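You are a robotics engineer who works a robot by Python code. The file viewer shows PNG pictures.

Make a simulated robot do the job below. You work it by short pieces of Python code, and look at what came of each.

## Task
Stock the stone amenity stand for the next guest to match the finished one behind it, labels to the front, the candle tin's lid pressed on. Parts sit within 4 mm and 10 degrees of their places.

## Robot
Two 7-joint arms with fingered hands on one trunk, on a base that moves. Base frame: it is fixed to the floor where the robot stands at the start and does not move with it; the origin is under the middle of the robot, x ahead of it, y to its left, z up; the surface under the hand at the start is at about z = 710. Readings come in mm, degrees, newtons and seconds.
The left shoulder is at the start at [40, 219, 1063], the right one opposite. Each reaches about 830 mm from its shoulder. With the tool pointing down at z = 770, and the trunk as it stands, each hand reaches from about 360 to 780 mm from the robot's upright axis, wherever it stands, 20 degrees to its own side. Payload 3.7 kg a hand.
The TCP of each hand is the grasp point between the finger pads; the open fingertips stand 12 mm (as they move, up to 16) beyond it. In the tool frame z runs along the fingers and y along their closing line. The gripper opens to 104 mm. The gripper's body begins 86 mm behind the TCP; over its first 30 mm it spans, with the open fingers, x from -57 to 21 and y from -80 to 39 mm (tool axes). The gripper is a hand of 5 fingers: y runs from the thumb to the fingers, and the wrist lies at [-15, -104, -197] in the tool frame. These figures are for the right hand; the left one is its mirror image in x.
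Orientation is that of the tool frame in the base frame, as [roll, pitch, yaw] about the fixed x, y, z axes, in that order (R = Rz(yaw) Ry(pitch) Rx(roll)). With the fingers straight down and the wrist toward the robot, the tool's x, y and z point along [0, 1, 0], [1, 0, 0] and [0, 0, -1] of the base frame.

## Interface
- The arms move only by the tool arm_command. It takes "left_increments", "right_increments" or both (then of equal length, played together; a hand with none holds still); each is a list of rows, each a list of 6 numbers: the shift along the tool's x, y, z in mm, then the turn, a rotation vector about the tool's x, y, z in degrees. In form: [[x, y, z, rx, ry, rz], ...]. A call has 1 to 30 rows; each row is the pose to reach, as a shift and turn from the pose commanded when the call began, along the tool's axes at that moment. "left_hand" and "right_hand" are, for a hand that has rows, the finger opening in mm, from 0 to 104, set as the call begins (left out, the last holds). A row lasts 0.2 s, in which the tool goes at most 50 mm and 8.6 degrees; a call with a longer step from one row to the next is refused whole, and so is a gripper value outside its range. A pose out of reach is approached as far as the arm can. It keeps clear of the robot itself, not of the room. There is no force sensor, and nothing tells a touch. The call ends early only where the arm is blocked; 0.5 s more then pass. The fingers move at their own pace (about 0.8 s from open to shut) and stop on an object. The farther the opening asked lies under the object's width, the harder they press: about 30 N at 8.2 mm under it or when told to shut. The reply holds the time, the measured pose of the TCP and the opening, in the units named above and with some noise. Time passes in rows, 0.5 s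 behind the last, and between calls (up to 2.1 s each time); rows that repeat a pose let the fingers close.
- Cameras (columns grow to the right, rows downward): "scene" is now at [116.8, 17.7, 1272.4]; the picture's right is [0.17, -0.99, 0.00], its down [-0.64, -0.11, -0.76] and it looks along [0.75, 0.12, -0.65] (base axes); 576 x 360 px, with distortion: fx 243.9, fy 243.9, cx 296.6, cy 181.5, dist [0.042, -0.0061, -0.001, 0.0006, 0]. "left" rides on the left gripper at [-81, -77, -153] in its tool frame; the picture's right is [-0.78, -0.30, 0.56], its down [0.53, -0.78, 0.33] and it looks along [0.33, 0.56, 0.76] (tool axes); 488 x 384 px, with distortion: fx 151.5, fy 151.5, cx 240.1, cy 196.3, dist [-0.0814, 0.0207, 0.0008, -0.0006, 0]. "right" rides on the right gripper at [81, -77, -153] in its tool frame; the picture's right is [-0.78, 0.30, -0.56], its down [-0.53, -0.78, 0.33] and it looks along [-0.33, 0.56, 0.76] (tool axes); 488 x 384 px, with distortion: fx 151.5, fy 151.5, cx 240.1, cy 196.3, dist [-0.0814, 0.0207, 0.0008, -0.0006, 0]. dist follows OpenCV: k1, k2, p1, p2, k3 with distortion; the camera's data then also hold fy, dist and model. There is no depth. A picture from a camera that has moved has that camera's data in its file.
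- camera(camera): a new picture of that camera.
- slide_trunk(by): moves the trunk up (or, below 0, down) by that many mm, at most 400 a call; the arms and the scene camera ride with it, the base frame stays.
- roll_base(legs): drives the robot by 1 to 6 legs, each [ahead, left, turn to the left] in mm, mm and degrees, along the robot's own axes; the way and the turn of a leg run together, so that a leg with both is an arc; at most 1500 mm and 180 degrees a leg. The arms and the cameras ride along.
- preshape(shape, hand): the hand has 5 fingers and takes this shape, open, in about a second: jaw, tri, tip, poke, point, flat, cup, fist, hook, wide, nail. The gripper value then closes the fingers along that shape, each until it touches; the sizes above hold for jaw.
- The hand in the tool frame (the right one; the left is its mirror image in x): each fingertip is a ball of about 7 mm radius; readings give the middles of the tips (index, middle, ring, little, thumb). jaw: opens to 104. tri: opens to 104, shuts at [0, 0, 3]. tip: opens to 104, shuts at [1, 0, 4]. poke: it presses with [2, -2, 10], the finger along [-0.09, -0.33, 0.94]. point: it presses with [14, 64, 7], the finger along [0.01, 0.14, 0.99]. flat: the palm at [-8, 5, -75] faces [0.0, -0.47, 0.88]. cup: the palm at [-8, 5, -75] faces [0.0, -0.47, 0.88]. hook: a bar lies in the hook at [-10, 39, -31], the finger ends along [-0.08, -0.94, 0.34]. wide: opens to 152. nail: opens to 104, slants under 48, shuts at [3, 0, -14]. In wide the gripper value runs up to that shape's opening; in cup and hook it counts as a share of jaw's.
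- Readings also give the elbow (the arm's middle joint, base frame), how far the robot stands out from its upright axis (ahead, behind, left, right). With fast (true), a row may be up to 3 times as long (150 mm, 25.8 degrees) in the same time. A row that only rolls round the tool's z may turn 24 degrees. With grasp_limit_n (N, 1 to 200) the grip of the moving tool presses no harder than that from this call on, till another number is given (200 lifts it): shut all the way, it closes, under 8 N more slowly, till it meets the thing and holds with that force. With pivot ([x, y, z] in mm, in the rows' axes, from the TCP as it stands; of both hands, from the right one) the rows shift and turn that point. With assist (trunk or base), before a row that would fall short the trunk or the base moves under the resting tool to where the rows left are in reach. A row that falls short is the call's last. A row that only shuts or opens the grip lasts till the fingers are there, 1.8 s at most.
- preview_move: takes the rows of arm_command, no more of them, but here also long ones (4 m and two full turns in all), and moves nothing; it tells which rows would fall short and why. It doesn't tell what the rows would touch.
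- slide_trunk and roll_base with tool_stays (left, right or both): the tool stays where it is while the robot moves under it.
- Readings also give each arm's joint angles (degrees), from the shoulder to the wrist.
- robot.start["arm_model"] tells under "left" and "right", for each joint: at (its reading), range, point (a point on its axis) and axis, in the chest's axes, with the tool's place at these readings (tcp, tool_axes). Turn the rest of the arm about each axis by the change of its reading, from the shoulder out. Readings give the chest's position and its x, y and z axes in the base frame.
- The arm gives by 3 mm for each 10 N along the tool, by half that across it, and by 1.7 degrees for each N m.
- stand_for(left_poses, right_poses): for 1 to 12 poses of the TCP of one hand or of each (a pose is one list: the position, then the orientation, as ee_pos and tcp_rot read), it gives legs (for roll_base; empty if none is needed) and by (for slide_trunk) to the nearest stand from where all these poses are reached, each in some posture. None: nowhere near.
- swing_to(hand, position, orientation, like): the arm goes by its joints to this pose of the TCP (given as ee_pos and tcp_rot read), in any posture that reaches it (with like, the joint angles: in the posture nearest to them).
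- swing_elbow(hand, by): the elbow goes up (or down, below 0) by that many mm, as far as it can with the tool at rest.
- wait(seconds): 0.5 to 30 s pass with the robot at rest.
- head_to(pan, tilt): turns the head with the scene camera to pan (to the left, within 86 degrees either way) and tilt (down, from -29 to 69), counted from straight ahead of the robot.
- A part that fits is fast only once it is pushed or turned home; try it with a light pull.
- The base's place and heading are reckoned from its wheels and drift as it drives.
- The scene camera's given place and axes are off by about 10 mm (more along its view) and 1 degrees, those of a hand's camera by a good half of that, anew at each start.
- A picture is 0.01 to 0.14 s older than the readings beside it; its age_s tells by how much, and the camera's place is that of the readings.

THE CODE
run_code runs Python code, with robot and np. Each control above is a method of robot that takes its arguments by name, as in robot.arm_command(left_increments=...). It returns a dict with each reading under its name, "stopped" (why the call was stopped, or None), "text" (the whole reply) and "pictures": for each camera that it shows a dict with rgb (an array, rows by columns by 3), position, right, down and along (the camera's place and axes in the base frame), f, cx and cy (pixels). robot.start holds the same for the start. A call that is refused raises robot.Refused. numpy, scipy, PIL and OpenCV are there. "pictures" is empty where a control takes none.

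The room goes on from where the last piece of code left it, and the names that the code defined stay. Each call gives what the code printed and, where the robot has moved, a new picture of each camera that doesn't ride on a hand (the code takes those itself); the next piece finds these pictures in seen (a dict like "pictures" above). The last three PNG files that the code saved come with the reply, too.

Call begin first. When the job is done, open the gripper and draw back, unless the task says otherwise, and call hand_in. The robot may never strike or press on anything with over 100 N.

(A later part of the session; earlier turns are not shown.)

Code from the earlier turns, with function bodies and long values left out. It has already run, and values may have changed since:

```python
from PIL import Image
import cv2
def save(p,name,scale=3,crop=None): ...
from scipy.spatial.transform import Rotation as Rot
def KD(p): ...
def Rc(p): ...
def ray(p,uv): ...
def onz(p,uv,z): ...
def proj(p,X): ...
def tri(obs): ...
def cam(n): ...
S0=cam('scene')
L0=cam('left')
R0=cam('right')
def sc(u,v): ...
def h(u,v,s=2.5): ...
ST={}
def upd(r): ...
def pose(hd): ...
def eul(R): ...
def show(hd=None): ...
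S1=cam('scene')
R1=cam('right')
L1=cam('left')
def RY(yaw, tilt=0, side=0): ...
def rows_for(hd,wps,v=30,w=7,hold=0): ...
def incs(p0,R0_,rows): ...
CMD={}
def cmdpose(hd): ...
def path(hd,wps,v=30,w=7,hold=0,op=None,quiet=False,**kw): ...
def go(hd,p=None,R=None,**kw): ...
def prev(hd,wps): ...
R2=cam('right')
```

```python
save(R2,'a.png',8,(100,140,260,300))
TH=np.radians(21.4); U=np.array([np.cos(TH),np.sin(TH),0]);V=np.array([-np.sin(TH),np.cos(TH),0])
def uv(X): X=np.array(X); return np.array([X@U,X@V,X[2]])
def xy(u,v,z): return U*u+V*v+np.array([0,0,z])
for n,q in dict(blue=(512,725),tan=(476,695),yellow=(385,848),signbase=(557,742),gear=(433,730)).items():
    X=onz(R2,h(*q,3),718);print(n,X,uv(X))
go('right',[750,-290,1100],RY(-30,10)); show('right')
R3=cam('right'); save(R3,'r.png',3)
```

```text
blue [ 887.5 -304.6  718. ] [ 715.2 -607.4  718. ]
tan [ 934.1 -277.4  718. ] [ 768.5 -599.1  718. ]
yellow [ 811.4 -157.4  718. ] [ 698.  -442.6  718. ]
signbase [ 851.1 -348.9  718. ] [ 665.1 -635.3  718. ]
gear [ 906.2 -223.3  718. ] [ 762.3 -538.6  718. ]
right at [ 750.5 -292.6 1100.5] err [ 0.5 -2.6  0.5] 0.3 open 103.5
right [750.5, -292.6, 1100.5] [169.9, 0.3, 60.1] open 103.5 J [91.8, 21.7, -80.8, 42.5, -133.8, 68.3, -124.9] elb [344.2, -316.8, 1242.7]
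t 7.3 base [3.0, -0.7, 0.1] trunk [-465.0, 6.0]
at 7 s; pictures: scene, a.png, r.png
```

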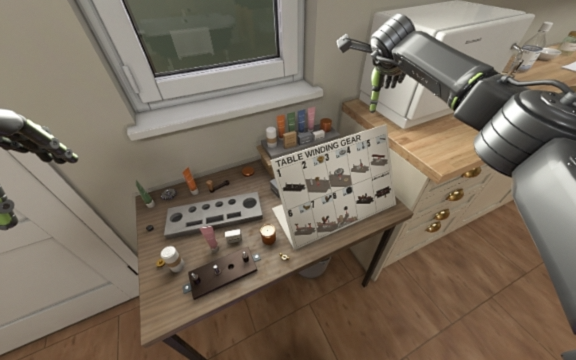

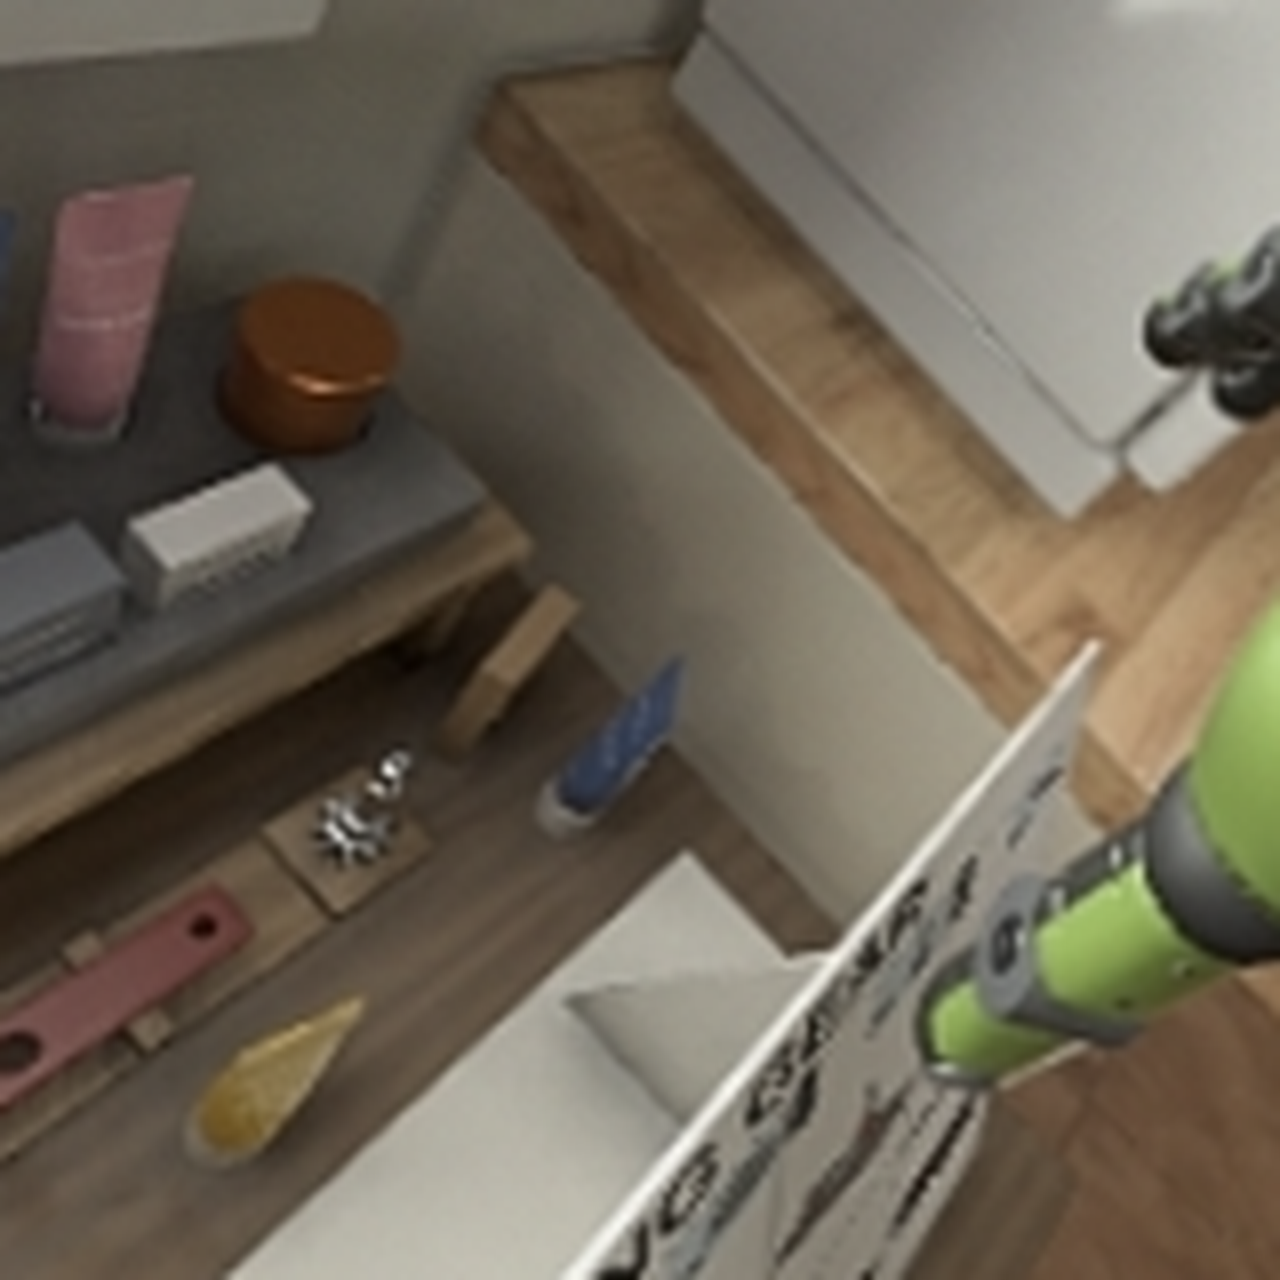

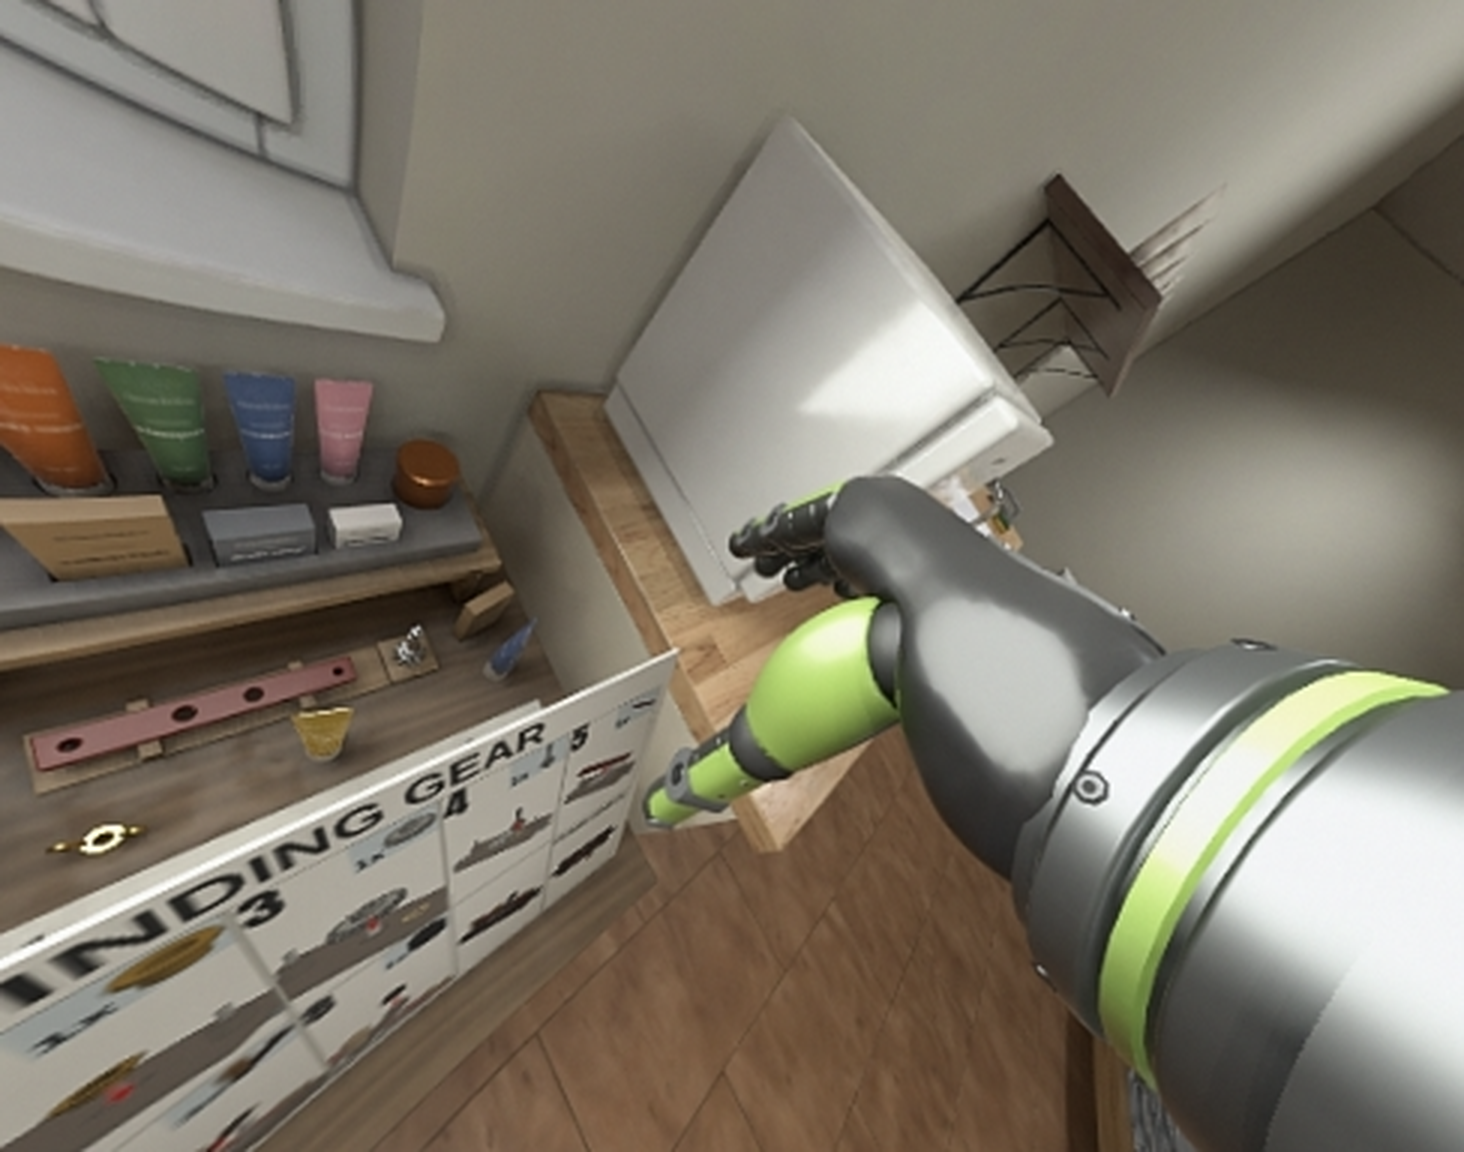

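```python
import time
r=robot.camera(camera='right'); print(r.keys()); print(r['text']); print({k:v for k,v in r['pictures']['right'].items() if k!='rgb'})
X,e=tri([(R2,h(712,661,3)),(R3,h(678,650,3)),(S1,h(966,313))]);print('signTR',X,uv(X),e)
X,e=tri([(R2,h(556,666,3)),(R3,h(536,618,3))]);print('blue top',X,uv(X),e)
X,e=tri([(R2,h(498,626,3)),(R3,h(500,562,3))]);print('shelf FR',X,uv(X),e)
X,e=tri([(R2,h(490,450,3)),(R3,h(541,393,3))]);print('counter BL',X,uv(X),e)
X,e=tri([(R2,h(702,613,3)),(R3,h(714,605,3))]);print('dish FL',X,uv(X),e)
X,e=tri([(R2,h(705,200,3)),(R3,h(789,113,3))]);print('dish BL top',X,uv(X),e)
X,e=tri([(S1,h(1103,445)),(R3,h(781,848,3))]);print('counter FL',X,uv(X),e)
```

```text
dict_keys(['stopped', 'text', 'taken', 'pictures'])
taken
{'position': array([ 701.9, -169.3, 1237.3]), 'right': array([-0.2, -0.8,  0.6]), 'down': array([-0.9, -0.1, -0.5]), 'along': array([ 0.4, -0.6, -0.7]), 'f': 151.5, 'cx': 240.1, 'cy': 196.3, 'fy': 151.5, 'dist': array([-0.1,  0. ,  0. , -0. ,  0. ]), 'model': 'radial', 'age_s': 0.052}
signTR [ 815.  -373.   970.3] [ 622.8 -644.6  970.3] [2.4, 3.5, 1.6]
blue top [ 894.1 -305.   847.6] [ 721.1 -610.2  847.6] [0.6, 0.6]
shelf FR [ 968.2 -281.1  815.4] [ 798.9 -615.   815.4] [1.2, 1.2]
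counter BL [1161.7 -306.5  887. ] [ 969.8 -709.3  887. ] [1.6, 1.6]
dish FL [ 890.7 -464.9  918.9] [ 659.7 -757.8  918.9] [2.0, 2.0]
dish BL top [1148.1 -371.8 1226.8] [ 933.3 -765.1 1226.8] [0.6, 0.6]
counter FL [ 648.3 -524.7  866.9] [ 412.2 -725.1  866.9] [0.5, 0.5]
at 7 s; pictures: none, as the robot has not moved
```

```python
go('right',[480,-230,1160],RY(0,0)); show()
tgt=xy(110,-20,0); bx,by,bh=ST['robot x, y, heading']
print(tgt)
r=upd(robot.roll_base(legs=[[0,0,21.4-bh]])); show()
bx,by,bh=ST['robot x, y, heading']; d=tgt-np.array([bx,by,0]); c,s_=np.cos(np.radians(bh)),np.sin(np.radians(bh))
r=upd(robot.roll_base(legs=[[float(c*d[0]+s_*d[1]),float(-s_*d[0]+c*d[1]),0]])); print(r['text'])
r=upd(robot.head_to(pan=0,tilt=48))
save(cam('left'),'l.png',2.5);save(cam('right'),'r.png',2.5)
```

```text
right at [ 477.6 -228.  1165. ] err [-2.4  2.   5. ] 0.4 open 103.5
left [372.9, 316.5, 1179.8] [-180.0, 0.1, 90.0] open 103.5 J [58.6, 70.4, -15.8, 129.9, 80.1, -106.8, 44.8] elb [143.9, 513.7, 1185.4]
right [477.6, -228.0, 1165.0] [-179.9, -0.1, 89.6] open 103.5 J [98.7, 57.3, -73.1, 115.7, -106.7, 90.0, -123.5] elb [226.5, -477.2, 1258.6]
t 10.5 base [3.0, -0.7, 0.1] trunk [-465.0, 6.0]
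[109.7  21.5   0. ]
left [230.1, 432.7, 1180.6] [-179.9, 0.1, 111.8] open 103.5 J [58.5, 70.4, -15.8, 129.9, 80.1, -106.8, 44.8] elb [-55.0, 532.9, 1184.7]
right [528.3, -36.2, 1164.9] [-179.9, -0.2, 111.2] open 103.5 J [98.7, 57.3, -73.1, 115.7, -106.6, 90.0, -123.5] elb [385.1, -358.7, 1262.3]
t 12.2 base [-0.2, -3.0, 21.7] trunk [-464.0, 8.0]
t: 14.1
left_ee_pos: [342.1, 459.4, 1178.9]
left_tcp_rot: [-179.8, 0.1, 111.8]
left_opening: 103.5
left_shape: jaw
left_fingertips: [[-5.4, 58.0, 3.0], [10.6, 59.8, 3.7], [28.0, 59.0, -0.6], [43.0, 57.3, -18.5], [0.2, -59.0, 2.0]]
left_joint angles: [58.6, 70.4, -15.7, 129.9, 80.2, -106.8, 44.8]
left_elbow: [56.0, 561.4, 1186.7]
right_ee_pos: [640.4, -6.3, 1166.2]
right_tcp_rot: [-179.9, -0.2, 111.3]
right_opening: 103.5
right_shape: jaw
right_fingertips: [[5.7, 58.4, 2.7], [-10.7, 58.9, 3.7], [-27.0, 58.7, 0.2], [-43.2, 57.3, -18.5], [-0.1, -58.8, 1.9]]
right_joint angles: [98.7, 57.4, -73.1, 115.8, -106.6, 90.0, -123.5]
right_elbow: [496.6, -332.3, 1258.7]
trunk travel left (down, up): [-464.0, 8.0]
robot x, y, heading: [114.6, 23.5, 22.2]
stands out: [554.0, 294.0, 594.0, 547.0]
chest position: [115.7, 27.0, 1226.4]
chest axes: [[0.9283, 0.3718, -0.0026], [-0.3718, 0.9283, -0.0002], [0.0023, 0.0012, 1.0]]
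head pan, tilt: [-5.0, 45.1]
at 15 s; pictures: scene, l.png, r.png
```

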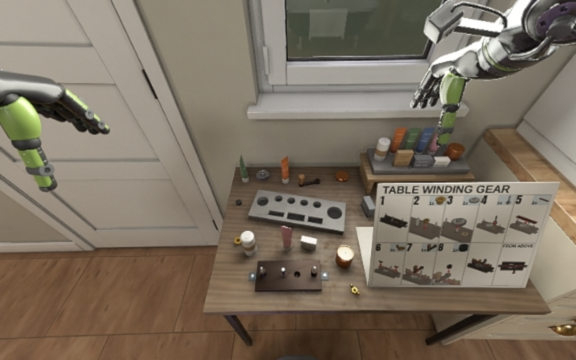

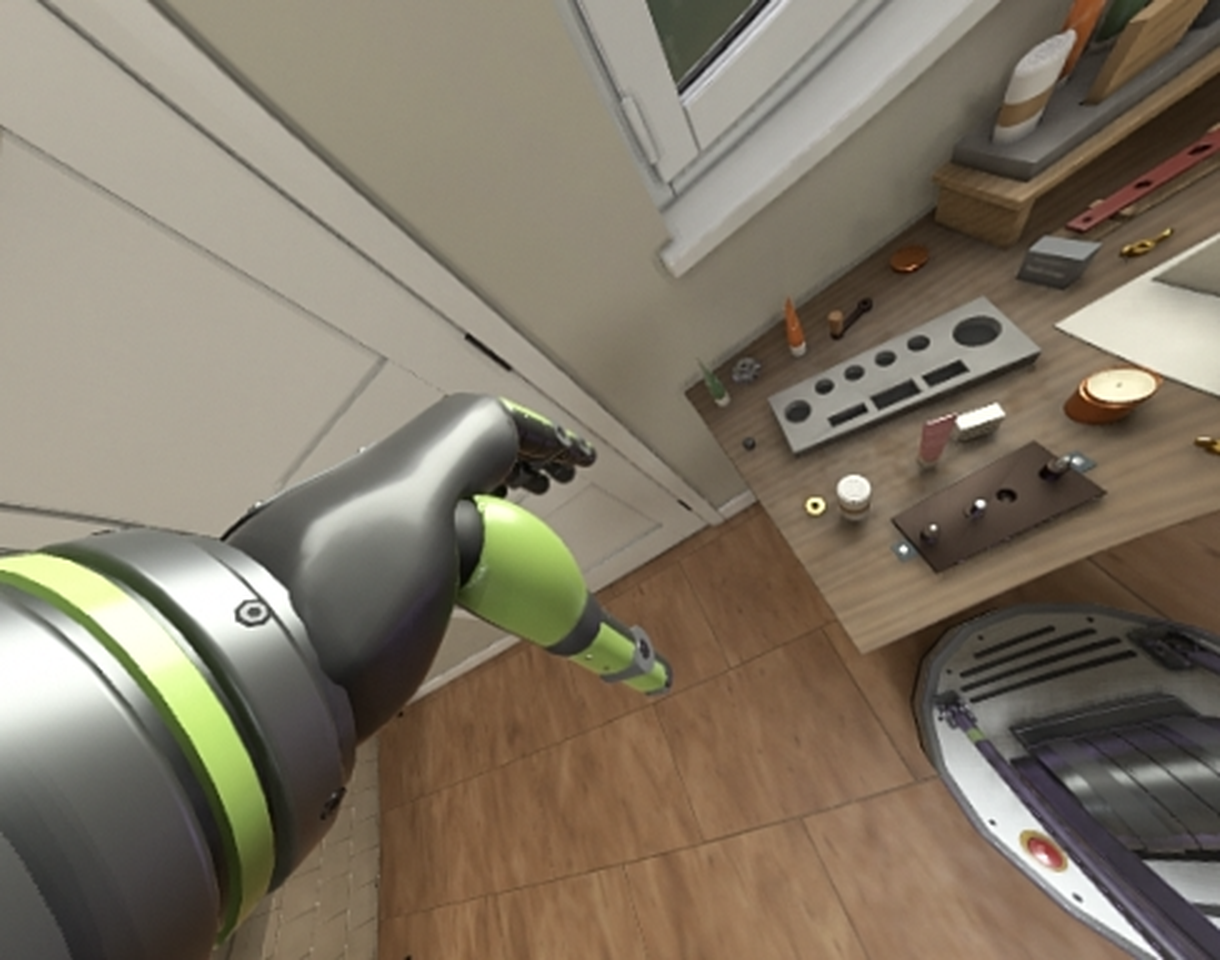

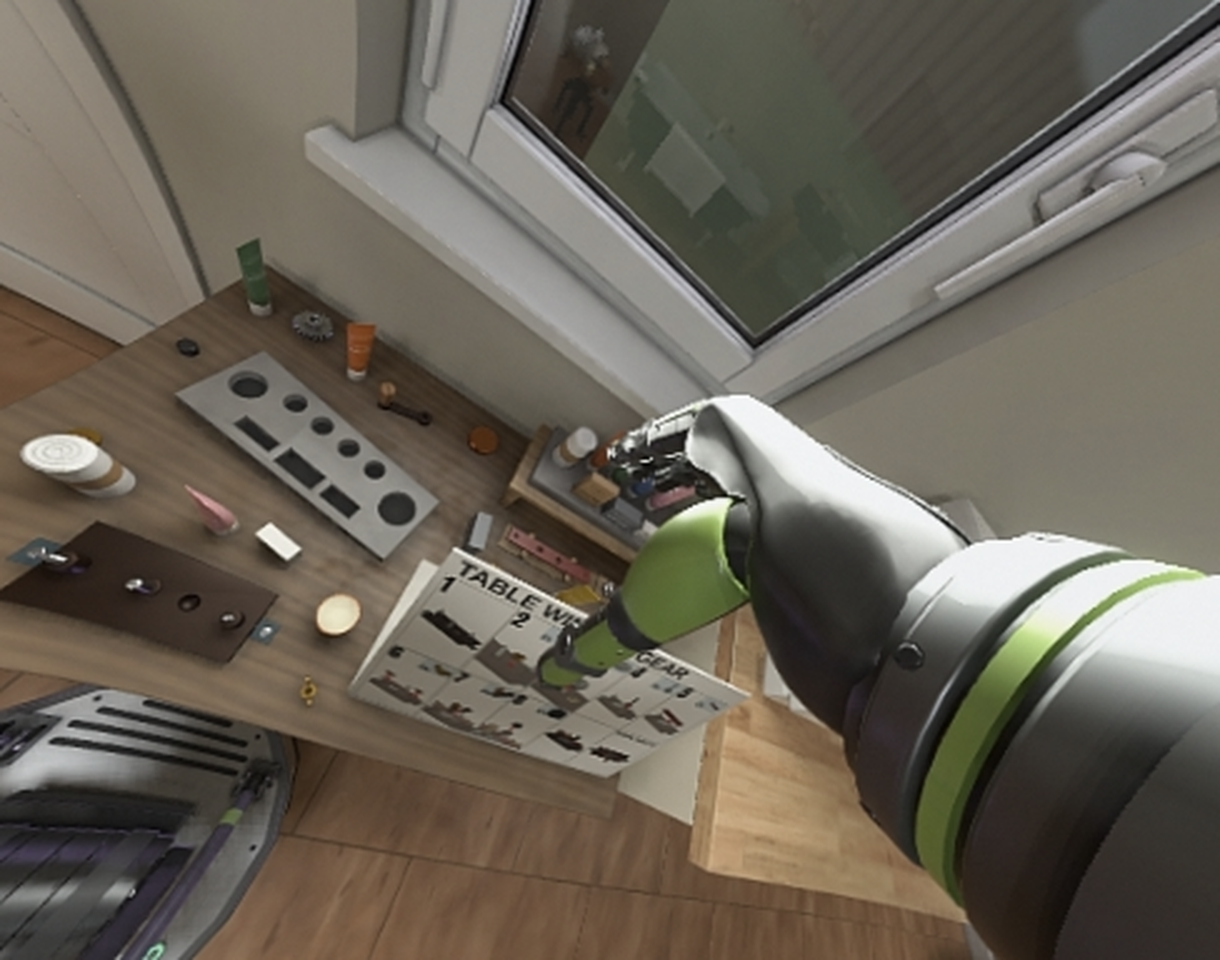

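```python
YT=21.4
def RT(yaw=0,tilt=0,side=0): return RY(yaw+YT,tilt,side)
def gt(hd,p=None,o=None,**kw):
    return go(hd,None if p is None else xy(*p),None if o is None else (RT(*o) if len(np.shape(o))==1 else o),**kw)
VIEWS=[]
def snap(n,tag=''):
    r=upd(robot.wait(seconds=0.5)); p=cam(n)
    p['name']=n;p['tag']=tag;p['st']=dict(ST);p['id']=len(VIEWS)
    if n!='scene': p['tcp']=pose(n)
    VIEWS.append(p); return p
def sheet(ps,name,cols=3,scale=1):
    ims=[cv2.resize(p['rgb'] if isinstance(p,dict) else p,None,fx=scale,fy=scale,interpolation=cv2.INTER_CUBIC) for p in ps]
    H=max(i.shape[0] for i in ims);W=max(i.shape[1] for i in ims)
    out=np.zeros((H*((len(ims)+cols-1)//cols),W*cols,3),np.uint8)
    for k,i in enumerate(ims): out[k//cols*H:k//cols*H+i.shape[0],k%cols*W:k%cols*W+i.shape[1]]=i
    Image.fromarray(out).save(name)
snap('right','A');snap('scene','A')
P=[((600,-60,1080),(0,0,0)),((600,60,1000),(0,-15,0)),((520,0,960),(25,-10,0)),((650,-60,950),(20,-10,10)),((700,50,950),(-10,-15,10)),((620,120,950),(-30,-10,0))]
for p,o in P: 
    prev('right',[(xy(*p),RT(*o))])
```

```text
every row is in reach
right fingertips at the last pose, as now bent (base frame): [[632.0, 190.0, 1076.0], [639.0, 174.0, 1075.0], [645.0, 158.0, 1079.0], [649.0, 144.0, 1098.0], [525.0, 141.0, 1077.0]]
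every row is in reach
right fingertips at the last pose, as now bent (base frame): [[586.0, 300.0, 981.0], [592.0, 285.0, 980.0], [600.0, 269.0, 984.0], [608.0, 256.0, 1003.0], [483.0, 253.0, 1012.0]]
every row is in reach
right fingertips at the last pose, as now bent (base frame): [[519.0, 234.0, 946.0], [532.0, 223.0, 945.0], [544.0, 212.0, 949.0], [556.0, 203.0, 968.0], [444.0, 147.0, 967.0]]
every row is in reach
right fingertips at the last pose, as now bent (base frame): [[664.0, 225.0, 937.0], [675.0, 213.0, 933.0], [688.0, 200.0, 934.0], [701.0, 188.0, 951.0], [584.0, 141.0, 957.0]]
every row is in reach
right fingertips at the last pose, as now bent (base frame): [[685.0, 322.0, 933.0], [689.0, 305.0, 928.0], [694.0, 289.0, 929.0], [700.0, 272.0, 945.0], [577.0, 288.0, 962.0]]
every row is in reach
right fingertips at the last pose, as now bent (base frame): [[590.0, 335.0, 936.0], [588.0, 318.0, 935.0], [586.0, 301.0, 939.0], [585.0, 286.0, 958.0], [475.0, 346.0, 957.0]]
at 16 s; pictures: scene
```

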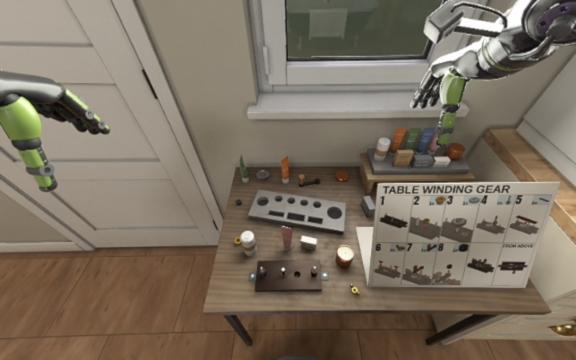

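```python
ps=[]
for p,o in P:
    if not gt('right',p,o): break
    ps.append(snap('right','A')); print(uv(ST['right_elbow']),ST['right_joint angles'],ST['trunk travel left (down, up)'])
sheet(ps,'a.png',3,1.2)
```

```text
right at [ 579.4  166.8 1081.2] err [-1.1  3.7  1.2] 0.2 open 103.5
[ 447.  -361.9 1238.6] [92.2, 27.0, -82.1, 111.1, -121.9, 92.9, -98.5] [-464.0, 8.0]
right at [537.  271.  998.3] err [ 0.3 -3.8 -1.7] 0.4 open 103.5
[ 474.4 -244.3 1204.8] [85.4, 5.4, -85.8, 84.7, -116.7, 89.2, -101.3] [-464.0, 8.0]
right at [485.  188.1 959.9] err [ 0.9 -1.6 -0.1] 0.3 open 103.5
[ 452.2 -335.5 1183.3] [81.4, 23.1, -91.1, 114.5, -124.4, 79.0, -110.5] [-464.0, 8.0]
right at [629.3 181.7 948.5] err [ 2.2  0.4 -1.5] 0.3 open 103.5
[ 436.5 -377.3 1170.6] [78.4, 30.4, -86.0, 89.4, -111.4, 61.0, -134.9] [-464.0, 8.0]
right at [633.6 299.5 950.6] err [ 0.1 -2.5  0.6] 0.4 open 103.5
[ 473.1 -235.5 1176.6] [80.9, 4.2, -86.7, 62.7, -117.3, 71.5, -105.8] [-464.0, 8.0]
right at [536.6 336.4 949.8] err [ 3.1 -1.6 -0.2] 0.4 open 103.5
[ 454.7 -138.7 1189.8] [82.8, -13.7, -92.5, 60.0, -121.7, 92.8, -75.3] [-464.0, 8.0]
at 28 s; pictures: scene, a.png
```

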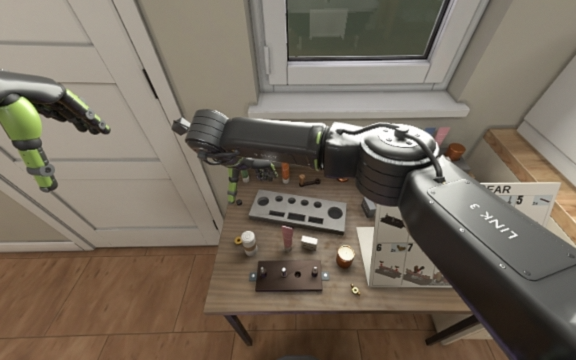

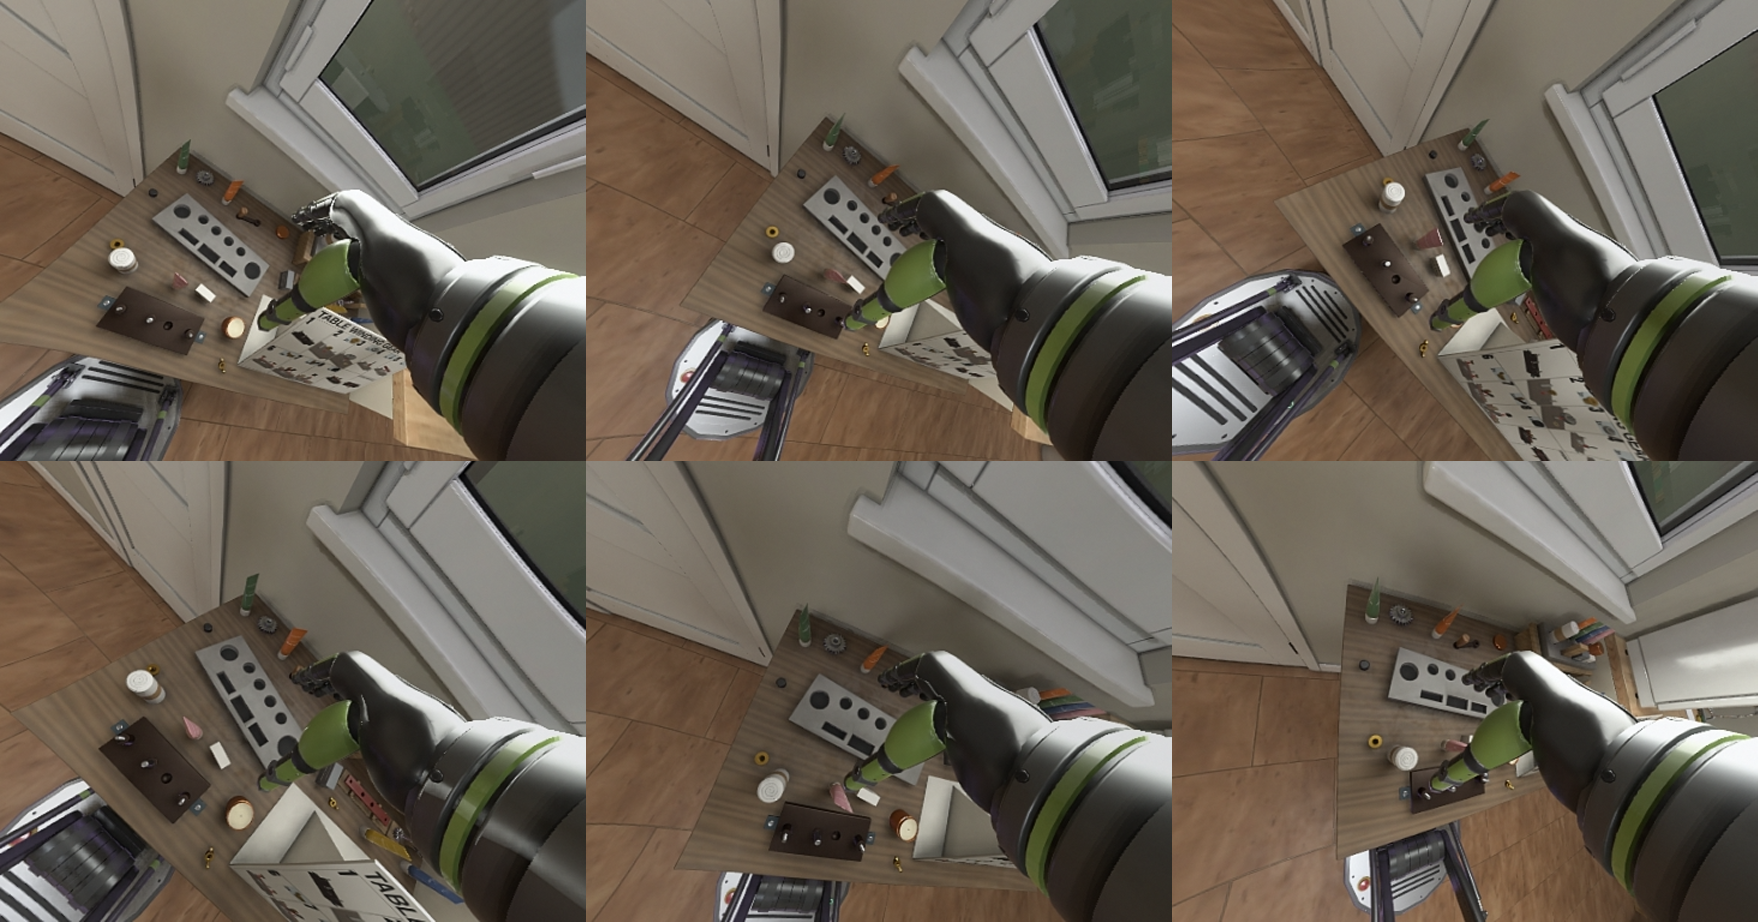

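```python
P=[((700,-60,950),(-20,15,0)),((760,-40,940),(0,10,-15)),((640,-100,900),(10,10,0)),((560,-80,1000),(-20,20,-10))]
ps=[]
for p,o in P:
    if not gt('right',p,o): break
    ps.append(snap('right','A')); print(uv(ST['right_elbow']),ST['right_joint angles'],ST['trunk travel left (down, up)'])
gt('right',(540,-100,1100),(0,0,0)); gt('right',(520,-330,1150),(0,0,0))
snap('scene','A')
sheet(ps,'a.png',2,1.6)
show()
P=[((560,200,1080),(0,0,0)),((600,60,1000),(0,-15,0)),((520,100,960),(-25,-10,0)),((650,140,950),(-20,-10,-10)),((700,20,950),(10,-15,-10)),((640,-20,950),(30,-10,0)),((700,120,950),(20,15,0)),((760,140,940),(0,10,15)),((640,160,900),(-10,10,0))]
for p,o in P: 
    prev('left',[(xy(*p),RT(*o))])
```

```text
right at [676.1 199.3 949.3] err [ 2.5 -0.3 -0.7] 0.5 open 103.5
[ 466.5 -291.1 1200.5] [85.9, 14.4, -105.9, 89.4, -145.7, 84.3, -72.6] [-464.0, 8.0]
right at [721.7 240.1 940.4] err [-0.5  0.   0.4] 0.2 open 103.5
[ 472.5 -249.3 1208.8] [87.6, 6.0, -109.4, 68.4, -137.9, 67.0, -104.0] [-464.0, 8.0]
right at [631.4 141.4 901.5] err [-1.   1.   1.5] 0.3 open 103.5
[ 425.1 -398.8 1193.2] [84.1, 34.7, -111.6, 107.9, -154.9, 58.7, -88.3] [-464.0, 8.0]
right at [ 549.9  128.9 1002. ] err [-0.7 -0.9  2. ] 0.3 open 103.5
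[ 469.8 -287.1 1251.2] [96.4, 13.0, -110.3, 120.3, -135.2, 111.6, -59.0] [-464.0, 8.0]
right at [ 539.2  102.1 1097.9] err [-0.1 -1.8 -2.1] 0.3 open 103.5
right at [ 602.9 -117.4 1149.8] err [-1.7  0.1 -0.2] 0.3 open 103.5
left [341.5, 459.4, 1178.9] [-179.9, 0.0, 111.9] open 103.5 J [58.1, 70.3, -15.6, 129.9, 79.8, -106.6, 44.7] elb [54.5, 560.5, 1185.7]
right [602.7, -117.4, 1149.7] [179.9, -0.2, 111.2] open 103.5 J [117.2, 81.5, -91.9, 128.1, -98.6, 81.9, -132.1] elb [400.3, -431.6, 1257.2]
t 41.9 base [114.4, 23.4, 22.2] trunk [-464.0, 8.0]
every row is in reach
left fingertips at the last pose, as now bent (base frame): [[503.0, 406.0, 1079.0], [498.0, 422.0, 1078.0], [493.0, 438.0, 1082.0], [484.0, 451.0, 1101.0], [392.0, 369.0, 1080.0]]
every row is in reach
left fingertips at the last pose, as now bent (base frame): [[589.0, 289.0, 984.0], [583.0, 305.0, 983.0], [579.0, 321.0, 987.0], [575.0, 336.0, 1006.0], [482.0, 253.0, 1015.0]]
every row is in reach
left fingertips at the last pose, as now bent (base frame): [[502.0, 273.0, 949.0], [504.0, 290.0, 948.0], [507.0, 307.0, 952.0], [508.0, 322.0, 971.0], [388.0, 286.0, 970.0]]
every row is in reach
left fingertips at the last pose, as now bent (base frame): [[610.0, 360.0, 940.0], [610.0, 377.0, 936.0], [611.0, 394.0, 937.0], [611.0, 412.0, 953.0], [494.0, 367.0, 960.0]]
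every row is in reach
left fingertips at the last pose, as now bent (base frame): [[695.0, 294.0, 936.0], [687.0, 309.0, 931.0], [680.0, 325.0, 932.0], [672.0, 341.0, 948.0], [593.0, 245.0, 965.0]]
every row is in reach
left fingertips at the last pose, as now bent (base frame): [[642.0, 255.0, 939.0], [629.0, 266.0, 938.0], [617.0, 278.0, 942.0], [605.0, 288.0, 961.0], [565.0, 169.0, 960.0]]
every row is in reach
left fingertips at the last pose, as now bent (base frame): [[653.0, 400.0, 964.0], [643.0, 413.0, 963.0], [632.0, 426.0, 968.0], [616.0, 432.0, 985.0], [564.0, 329.0, 935.0]]
every row is in reach
left fingertips at the last pose, as now bent (base frame): [[712.0, 421.0, 947.0], [707.0, 437.0, 951.0], [701.0, 451.0, 959.0], [692.0, 458.0, 981.0], [600.0, 389.0, 930.0]]
every row is in reach
left fingertips at the last pose, as now bent (base frame): [[594.0, 387.0, 909.0], [592.0, 404.0, 908.0], [589.0, 421.0, 912.0], [580.0, 434.0, 931.0], [480.0, 371.0, 890.0]]
at 42 s; pictures: scene, a.png
```

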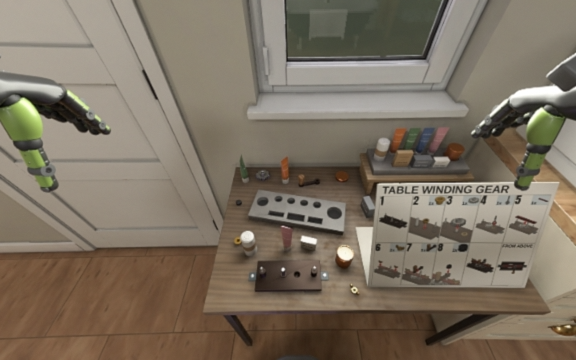

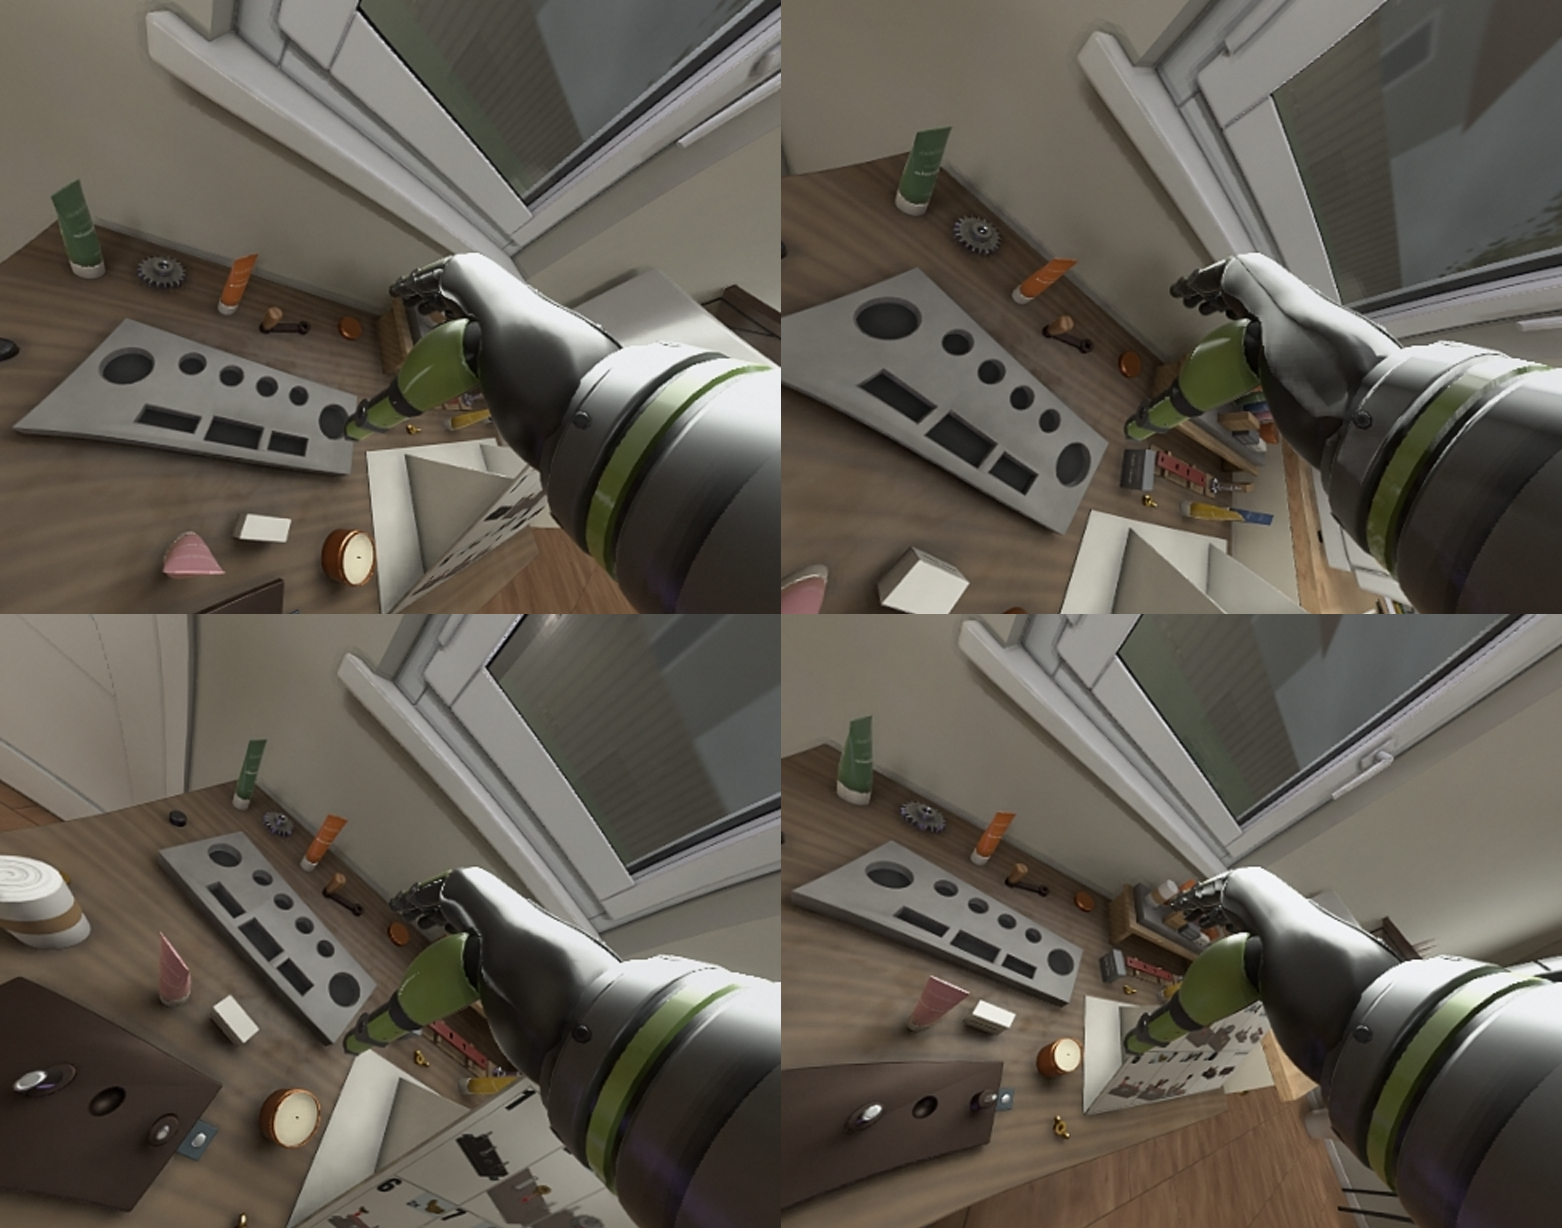

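```python
ps=[]
for p,o in P:
    if not gt('left',p,o): break
    ps.append(snap('left','A')); print(uv(ST['left_elbow']),ST['left_joint angles'],ST['trunk travel left (down, up)'])
sheet(ps,'a.png',3,1.3)
```

```text
left at [ 447.7  388.1 1082.7] err [-0.7 -2.4  2.7] 0.2 open 103.5
[ 340.6  446.5 1138.7] [60.8, 51.6, -42.6, 128.0, 54.8, -101.2, 55.8] [-464.0, 8.0]
left at [535.2 275.1 997. ] err [-1.5  0.3 -3. ] 0.5 open 103.5
[ 420.7  321.6 1111.9] [64.9, 24.7, -59.7, 102.2, 49.5, -102.4, 61.2] [-464.0, 8.0]
left at [447.9 285.6 961. ] err [0.2 2.8 1. ] 0.4 open 103.5
[ 358.6  406.8 1099.5] [55.4, 42.8, -60.6, 124.3, 52.0, -87.6, 44.2] [-464.0, 8.0]
left at [556.9 366.6 949.9] err [ 2.8 -0.9 -0.1] 0.4 open 103.5
[ 376.8  387.5 1098.2] [57.9, 38.2, -54.7, 91.2, 63.4, -74.8, 24.1] [-464.0, 8.0]
left at [645.6 273.5 950.5] err [ 1.2 -0.5  0.5] 0.4 open 103.5
[ 440.6  267.8 1104.3] [65.3, 14.7, -60.3, 74.2, 46.3, -83.8, 60.1] [-464.0, 8.0]
left at [600.6 214.6 949.6] err [-2.6 -0.3 -0.4] 0.7 open 103.5
[ 446.9  222.7 1109.2] [67.1, 6.8, -70.6, 83.0, 36.9, -105.0, 92.8] [-464.0, 8.0]
left at [608.1 367.8 947.6] err [ 0.1  0.7 -2.4] 0.3 open 103.5
[ 415.9  344.6 1123.4] [68.2, 29.6, -82.0, 97.9, 19.0, -87.1, 88.4] [-464.0, 8.0]
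left at [655.3 410.3 941.6] err [-1.2  2.6  1.6] 0.5 open 103.5
[ 431.7  336.5 1146.3] [73.8, 27.7, -85.4, 81.4, 28.4, -68.9, 58.1] [-464.0, 8.0]
left at [537.9 379.4 901.1] err [ 0.4 -3.1  1.1] 0.4 open 103.5
[ 343.6  437.4 1133.1] [63.1, 50.5, -84.9, 109.9, 25.8, -55.3, 67.0] [-464.0, 8.0]
at 61 s; pictures: scene, a.png
```

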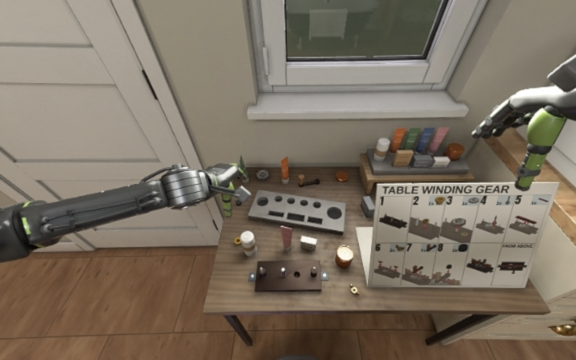

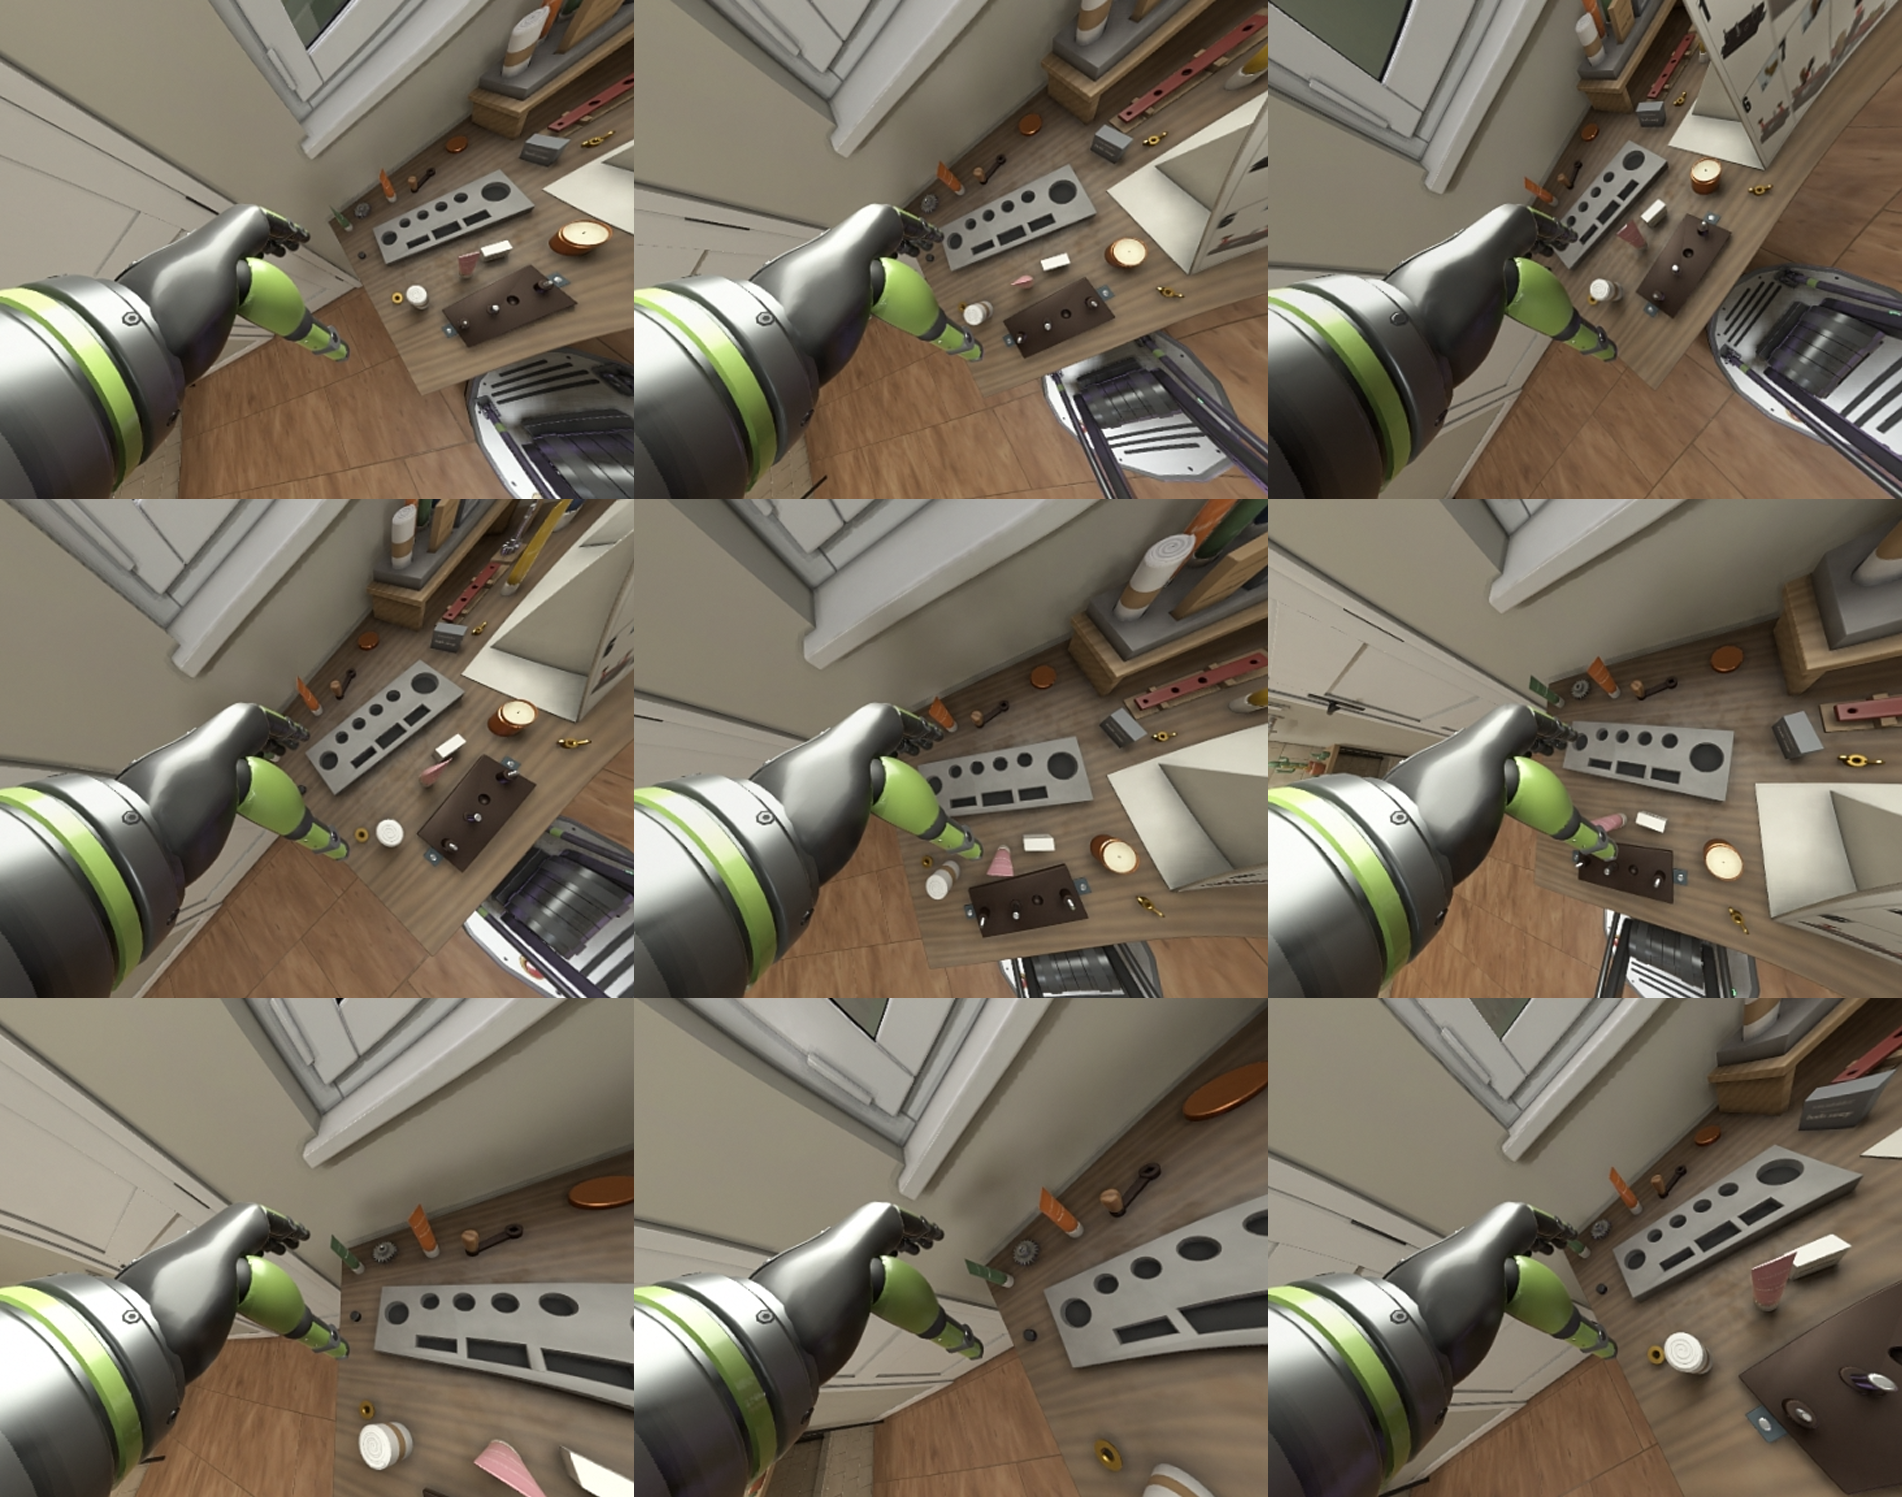

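```python
from scipy.optimize import least_squares
np.set_printoptions(precision=2,suppress=True)
poly=np.array([(238,176),(280,153),(305,152),(390,207),(488,220),(488,384),(385,384),(330,298),(298,250),(220,283),(208,262),(250,212),(262,202),(238,194)])
MR=np.full((384,488),255,np.uint8);cv2.fillPoly(MR,[poly.astype(np.int32)],0)
pl=poly.copy();pl[:,0]=np.clip(481-pl[:,0],0,488);ML=np.full((384,488),255,np.uint8);cv2.fillPoly(ML,[pl.astype(np.int32)],0)
MASK={'right':MR,'left':ML,'scene':np.full((360,576),255,np.uint8)}
def projv(p,X):
    K,D=KD(p); Xc=(np.asarray(X,float)-np.array(p['position']))@Rc(p)
    z=np.maximum(Xc[...,2],1e-3); x=Xc[...,0]/z;y=Xc[...,1]/z;r2=x*x+y*y
    k=1+D[0]*r2+D[1]*r2*r2
    xd=x*k+2*D[2]*x*y+D[3]*(r2+2*x*x); yd=y*k+D[2]*(r2+2*y*y)+2*D[3]*x*y
    o=np.stack([K[0,0]*xd+K[0,2],K[1,1]*yd+K[1,2]],-1)
    o[(Xc[...,2]<5)|(r2>5.5)]=-1000
    return o
def ortho(p,z,u0,u1,v0,v1,res=1.,mask=False):
    us=u1-(np.arange(int((u1-u0)/res))+.5)*res; vs=v1-(np.arange(int((v1-v0)/res))+.5)*res
    X=us[:,None,None]*U+vs[None,:,None]*V+np.array([0,0,z])
    m=projv(p,X).astype(np.float32)
    im=cv2.remap(p['rgb'],m[...,0],m[...,1],cv2.INTER_CUBIC)
    if mask: return im,cv2.remap(MASK[p['name']],m[...,0],m[...,1],cv2.INTER_NEAREST),m
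    return im
# nominal mount in tool frame
for n in ['right','left']:
    ts=[];Rs=[]
    for p in VIEWS:
        if p['name']==n:
            t,R=p['tcp']; ts.append(R.T@(p['position']-t)); Rs.append(Rot.from_matrix(R.T@Rc(p)).as_rotvec(degrees=True))
    print(n,np.mean(ts,0),np.std(ts,0),np.mean(Rs,0),np.std(Rs,0))
sift=cv2.SIFT_create(contrastThreshold=0.015)
HV=[p for p in VIEWS if p['name']!='scene']
for p in VIEWS:
    im,mk,m=ortho(p,730,400,980,-330,240,1.0,True)
    mk=cv2.erode(mk,np.ones((15,15),np.uint8))
    g=cv2.createCLAHE(2,(4,4)).apply(cv2.cvtColor(im,cv2.COLOR_RGB2GRAY))
    kp=sift.detect(g,mk)
    seen_=set();k2=[]
    for k in kp:
        key=(round(k.pt[0],1),round(k.pt[1],1))
        if key in seen_ or k.size<3: continue
        seen_.add(key);k.angle=0;k2.append(k)
    kp,des=sift.compute(g,k2)
    o=np.array([k.pt for k in kp],np.float32)
    px=np.stack([cv2.remap(m[...,i],o[:,:1],o[:,1:],cv2.INTER_LINEAR)[:,0] for i in (0,1)],1)
    p['feat']=(o,px,des); p['o']=im
print([len(p['feat'][0]) for p in VIEWS])
sheet([p['o'] for p in VIEWS[:12]],'a.png',4,0.8)
```

```text
right [  81.81  -76.66 -153.37] [0.58 0.66 0.8 ] [-38.58  38.5  143.6 ] [0.14 0.09 0.08]
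left [ -81.7   -76.48 -152.56] [0.78 0.85 0.96] [ -38.62  -38.46 -143.65] [0.16 0.09 0.09]
[1013, 773, 880, 743, 663, 786, 762, 746, 587, 584, 575, 723, 743, 960, 950, 784, 783, 955, 877, 564, 517, 627]
at 61 s; pictures: a.png
```

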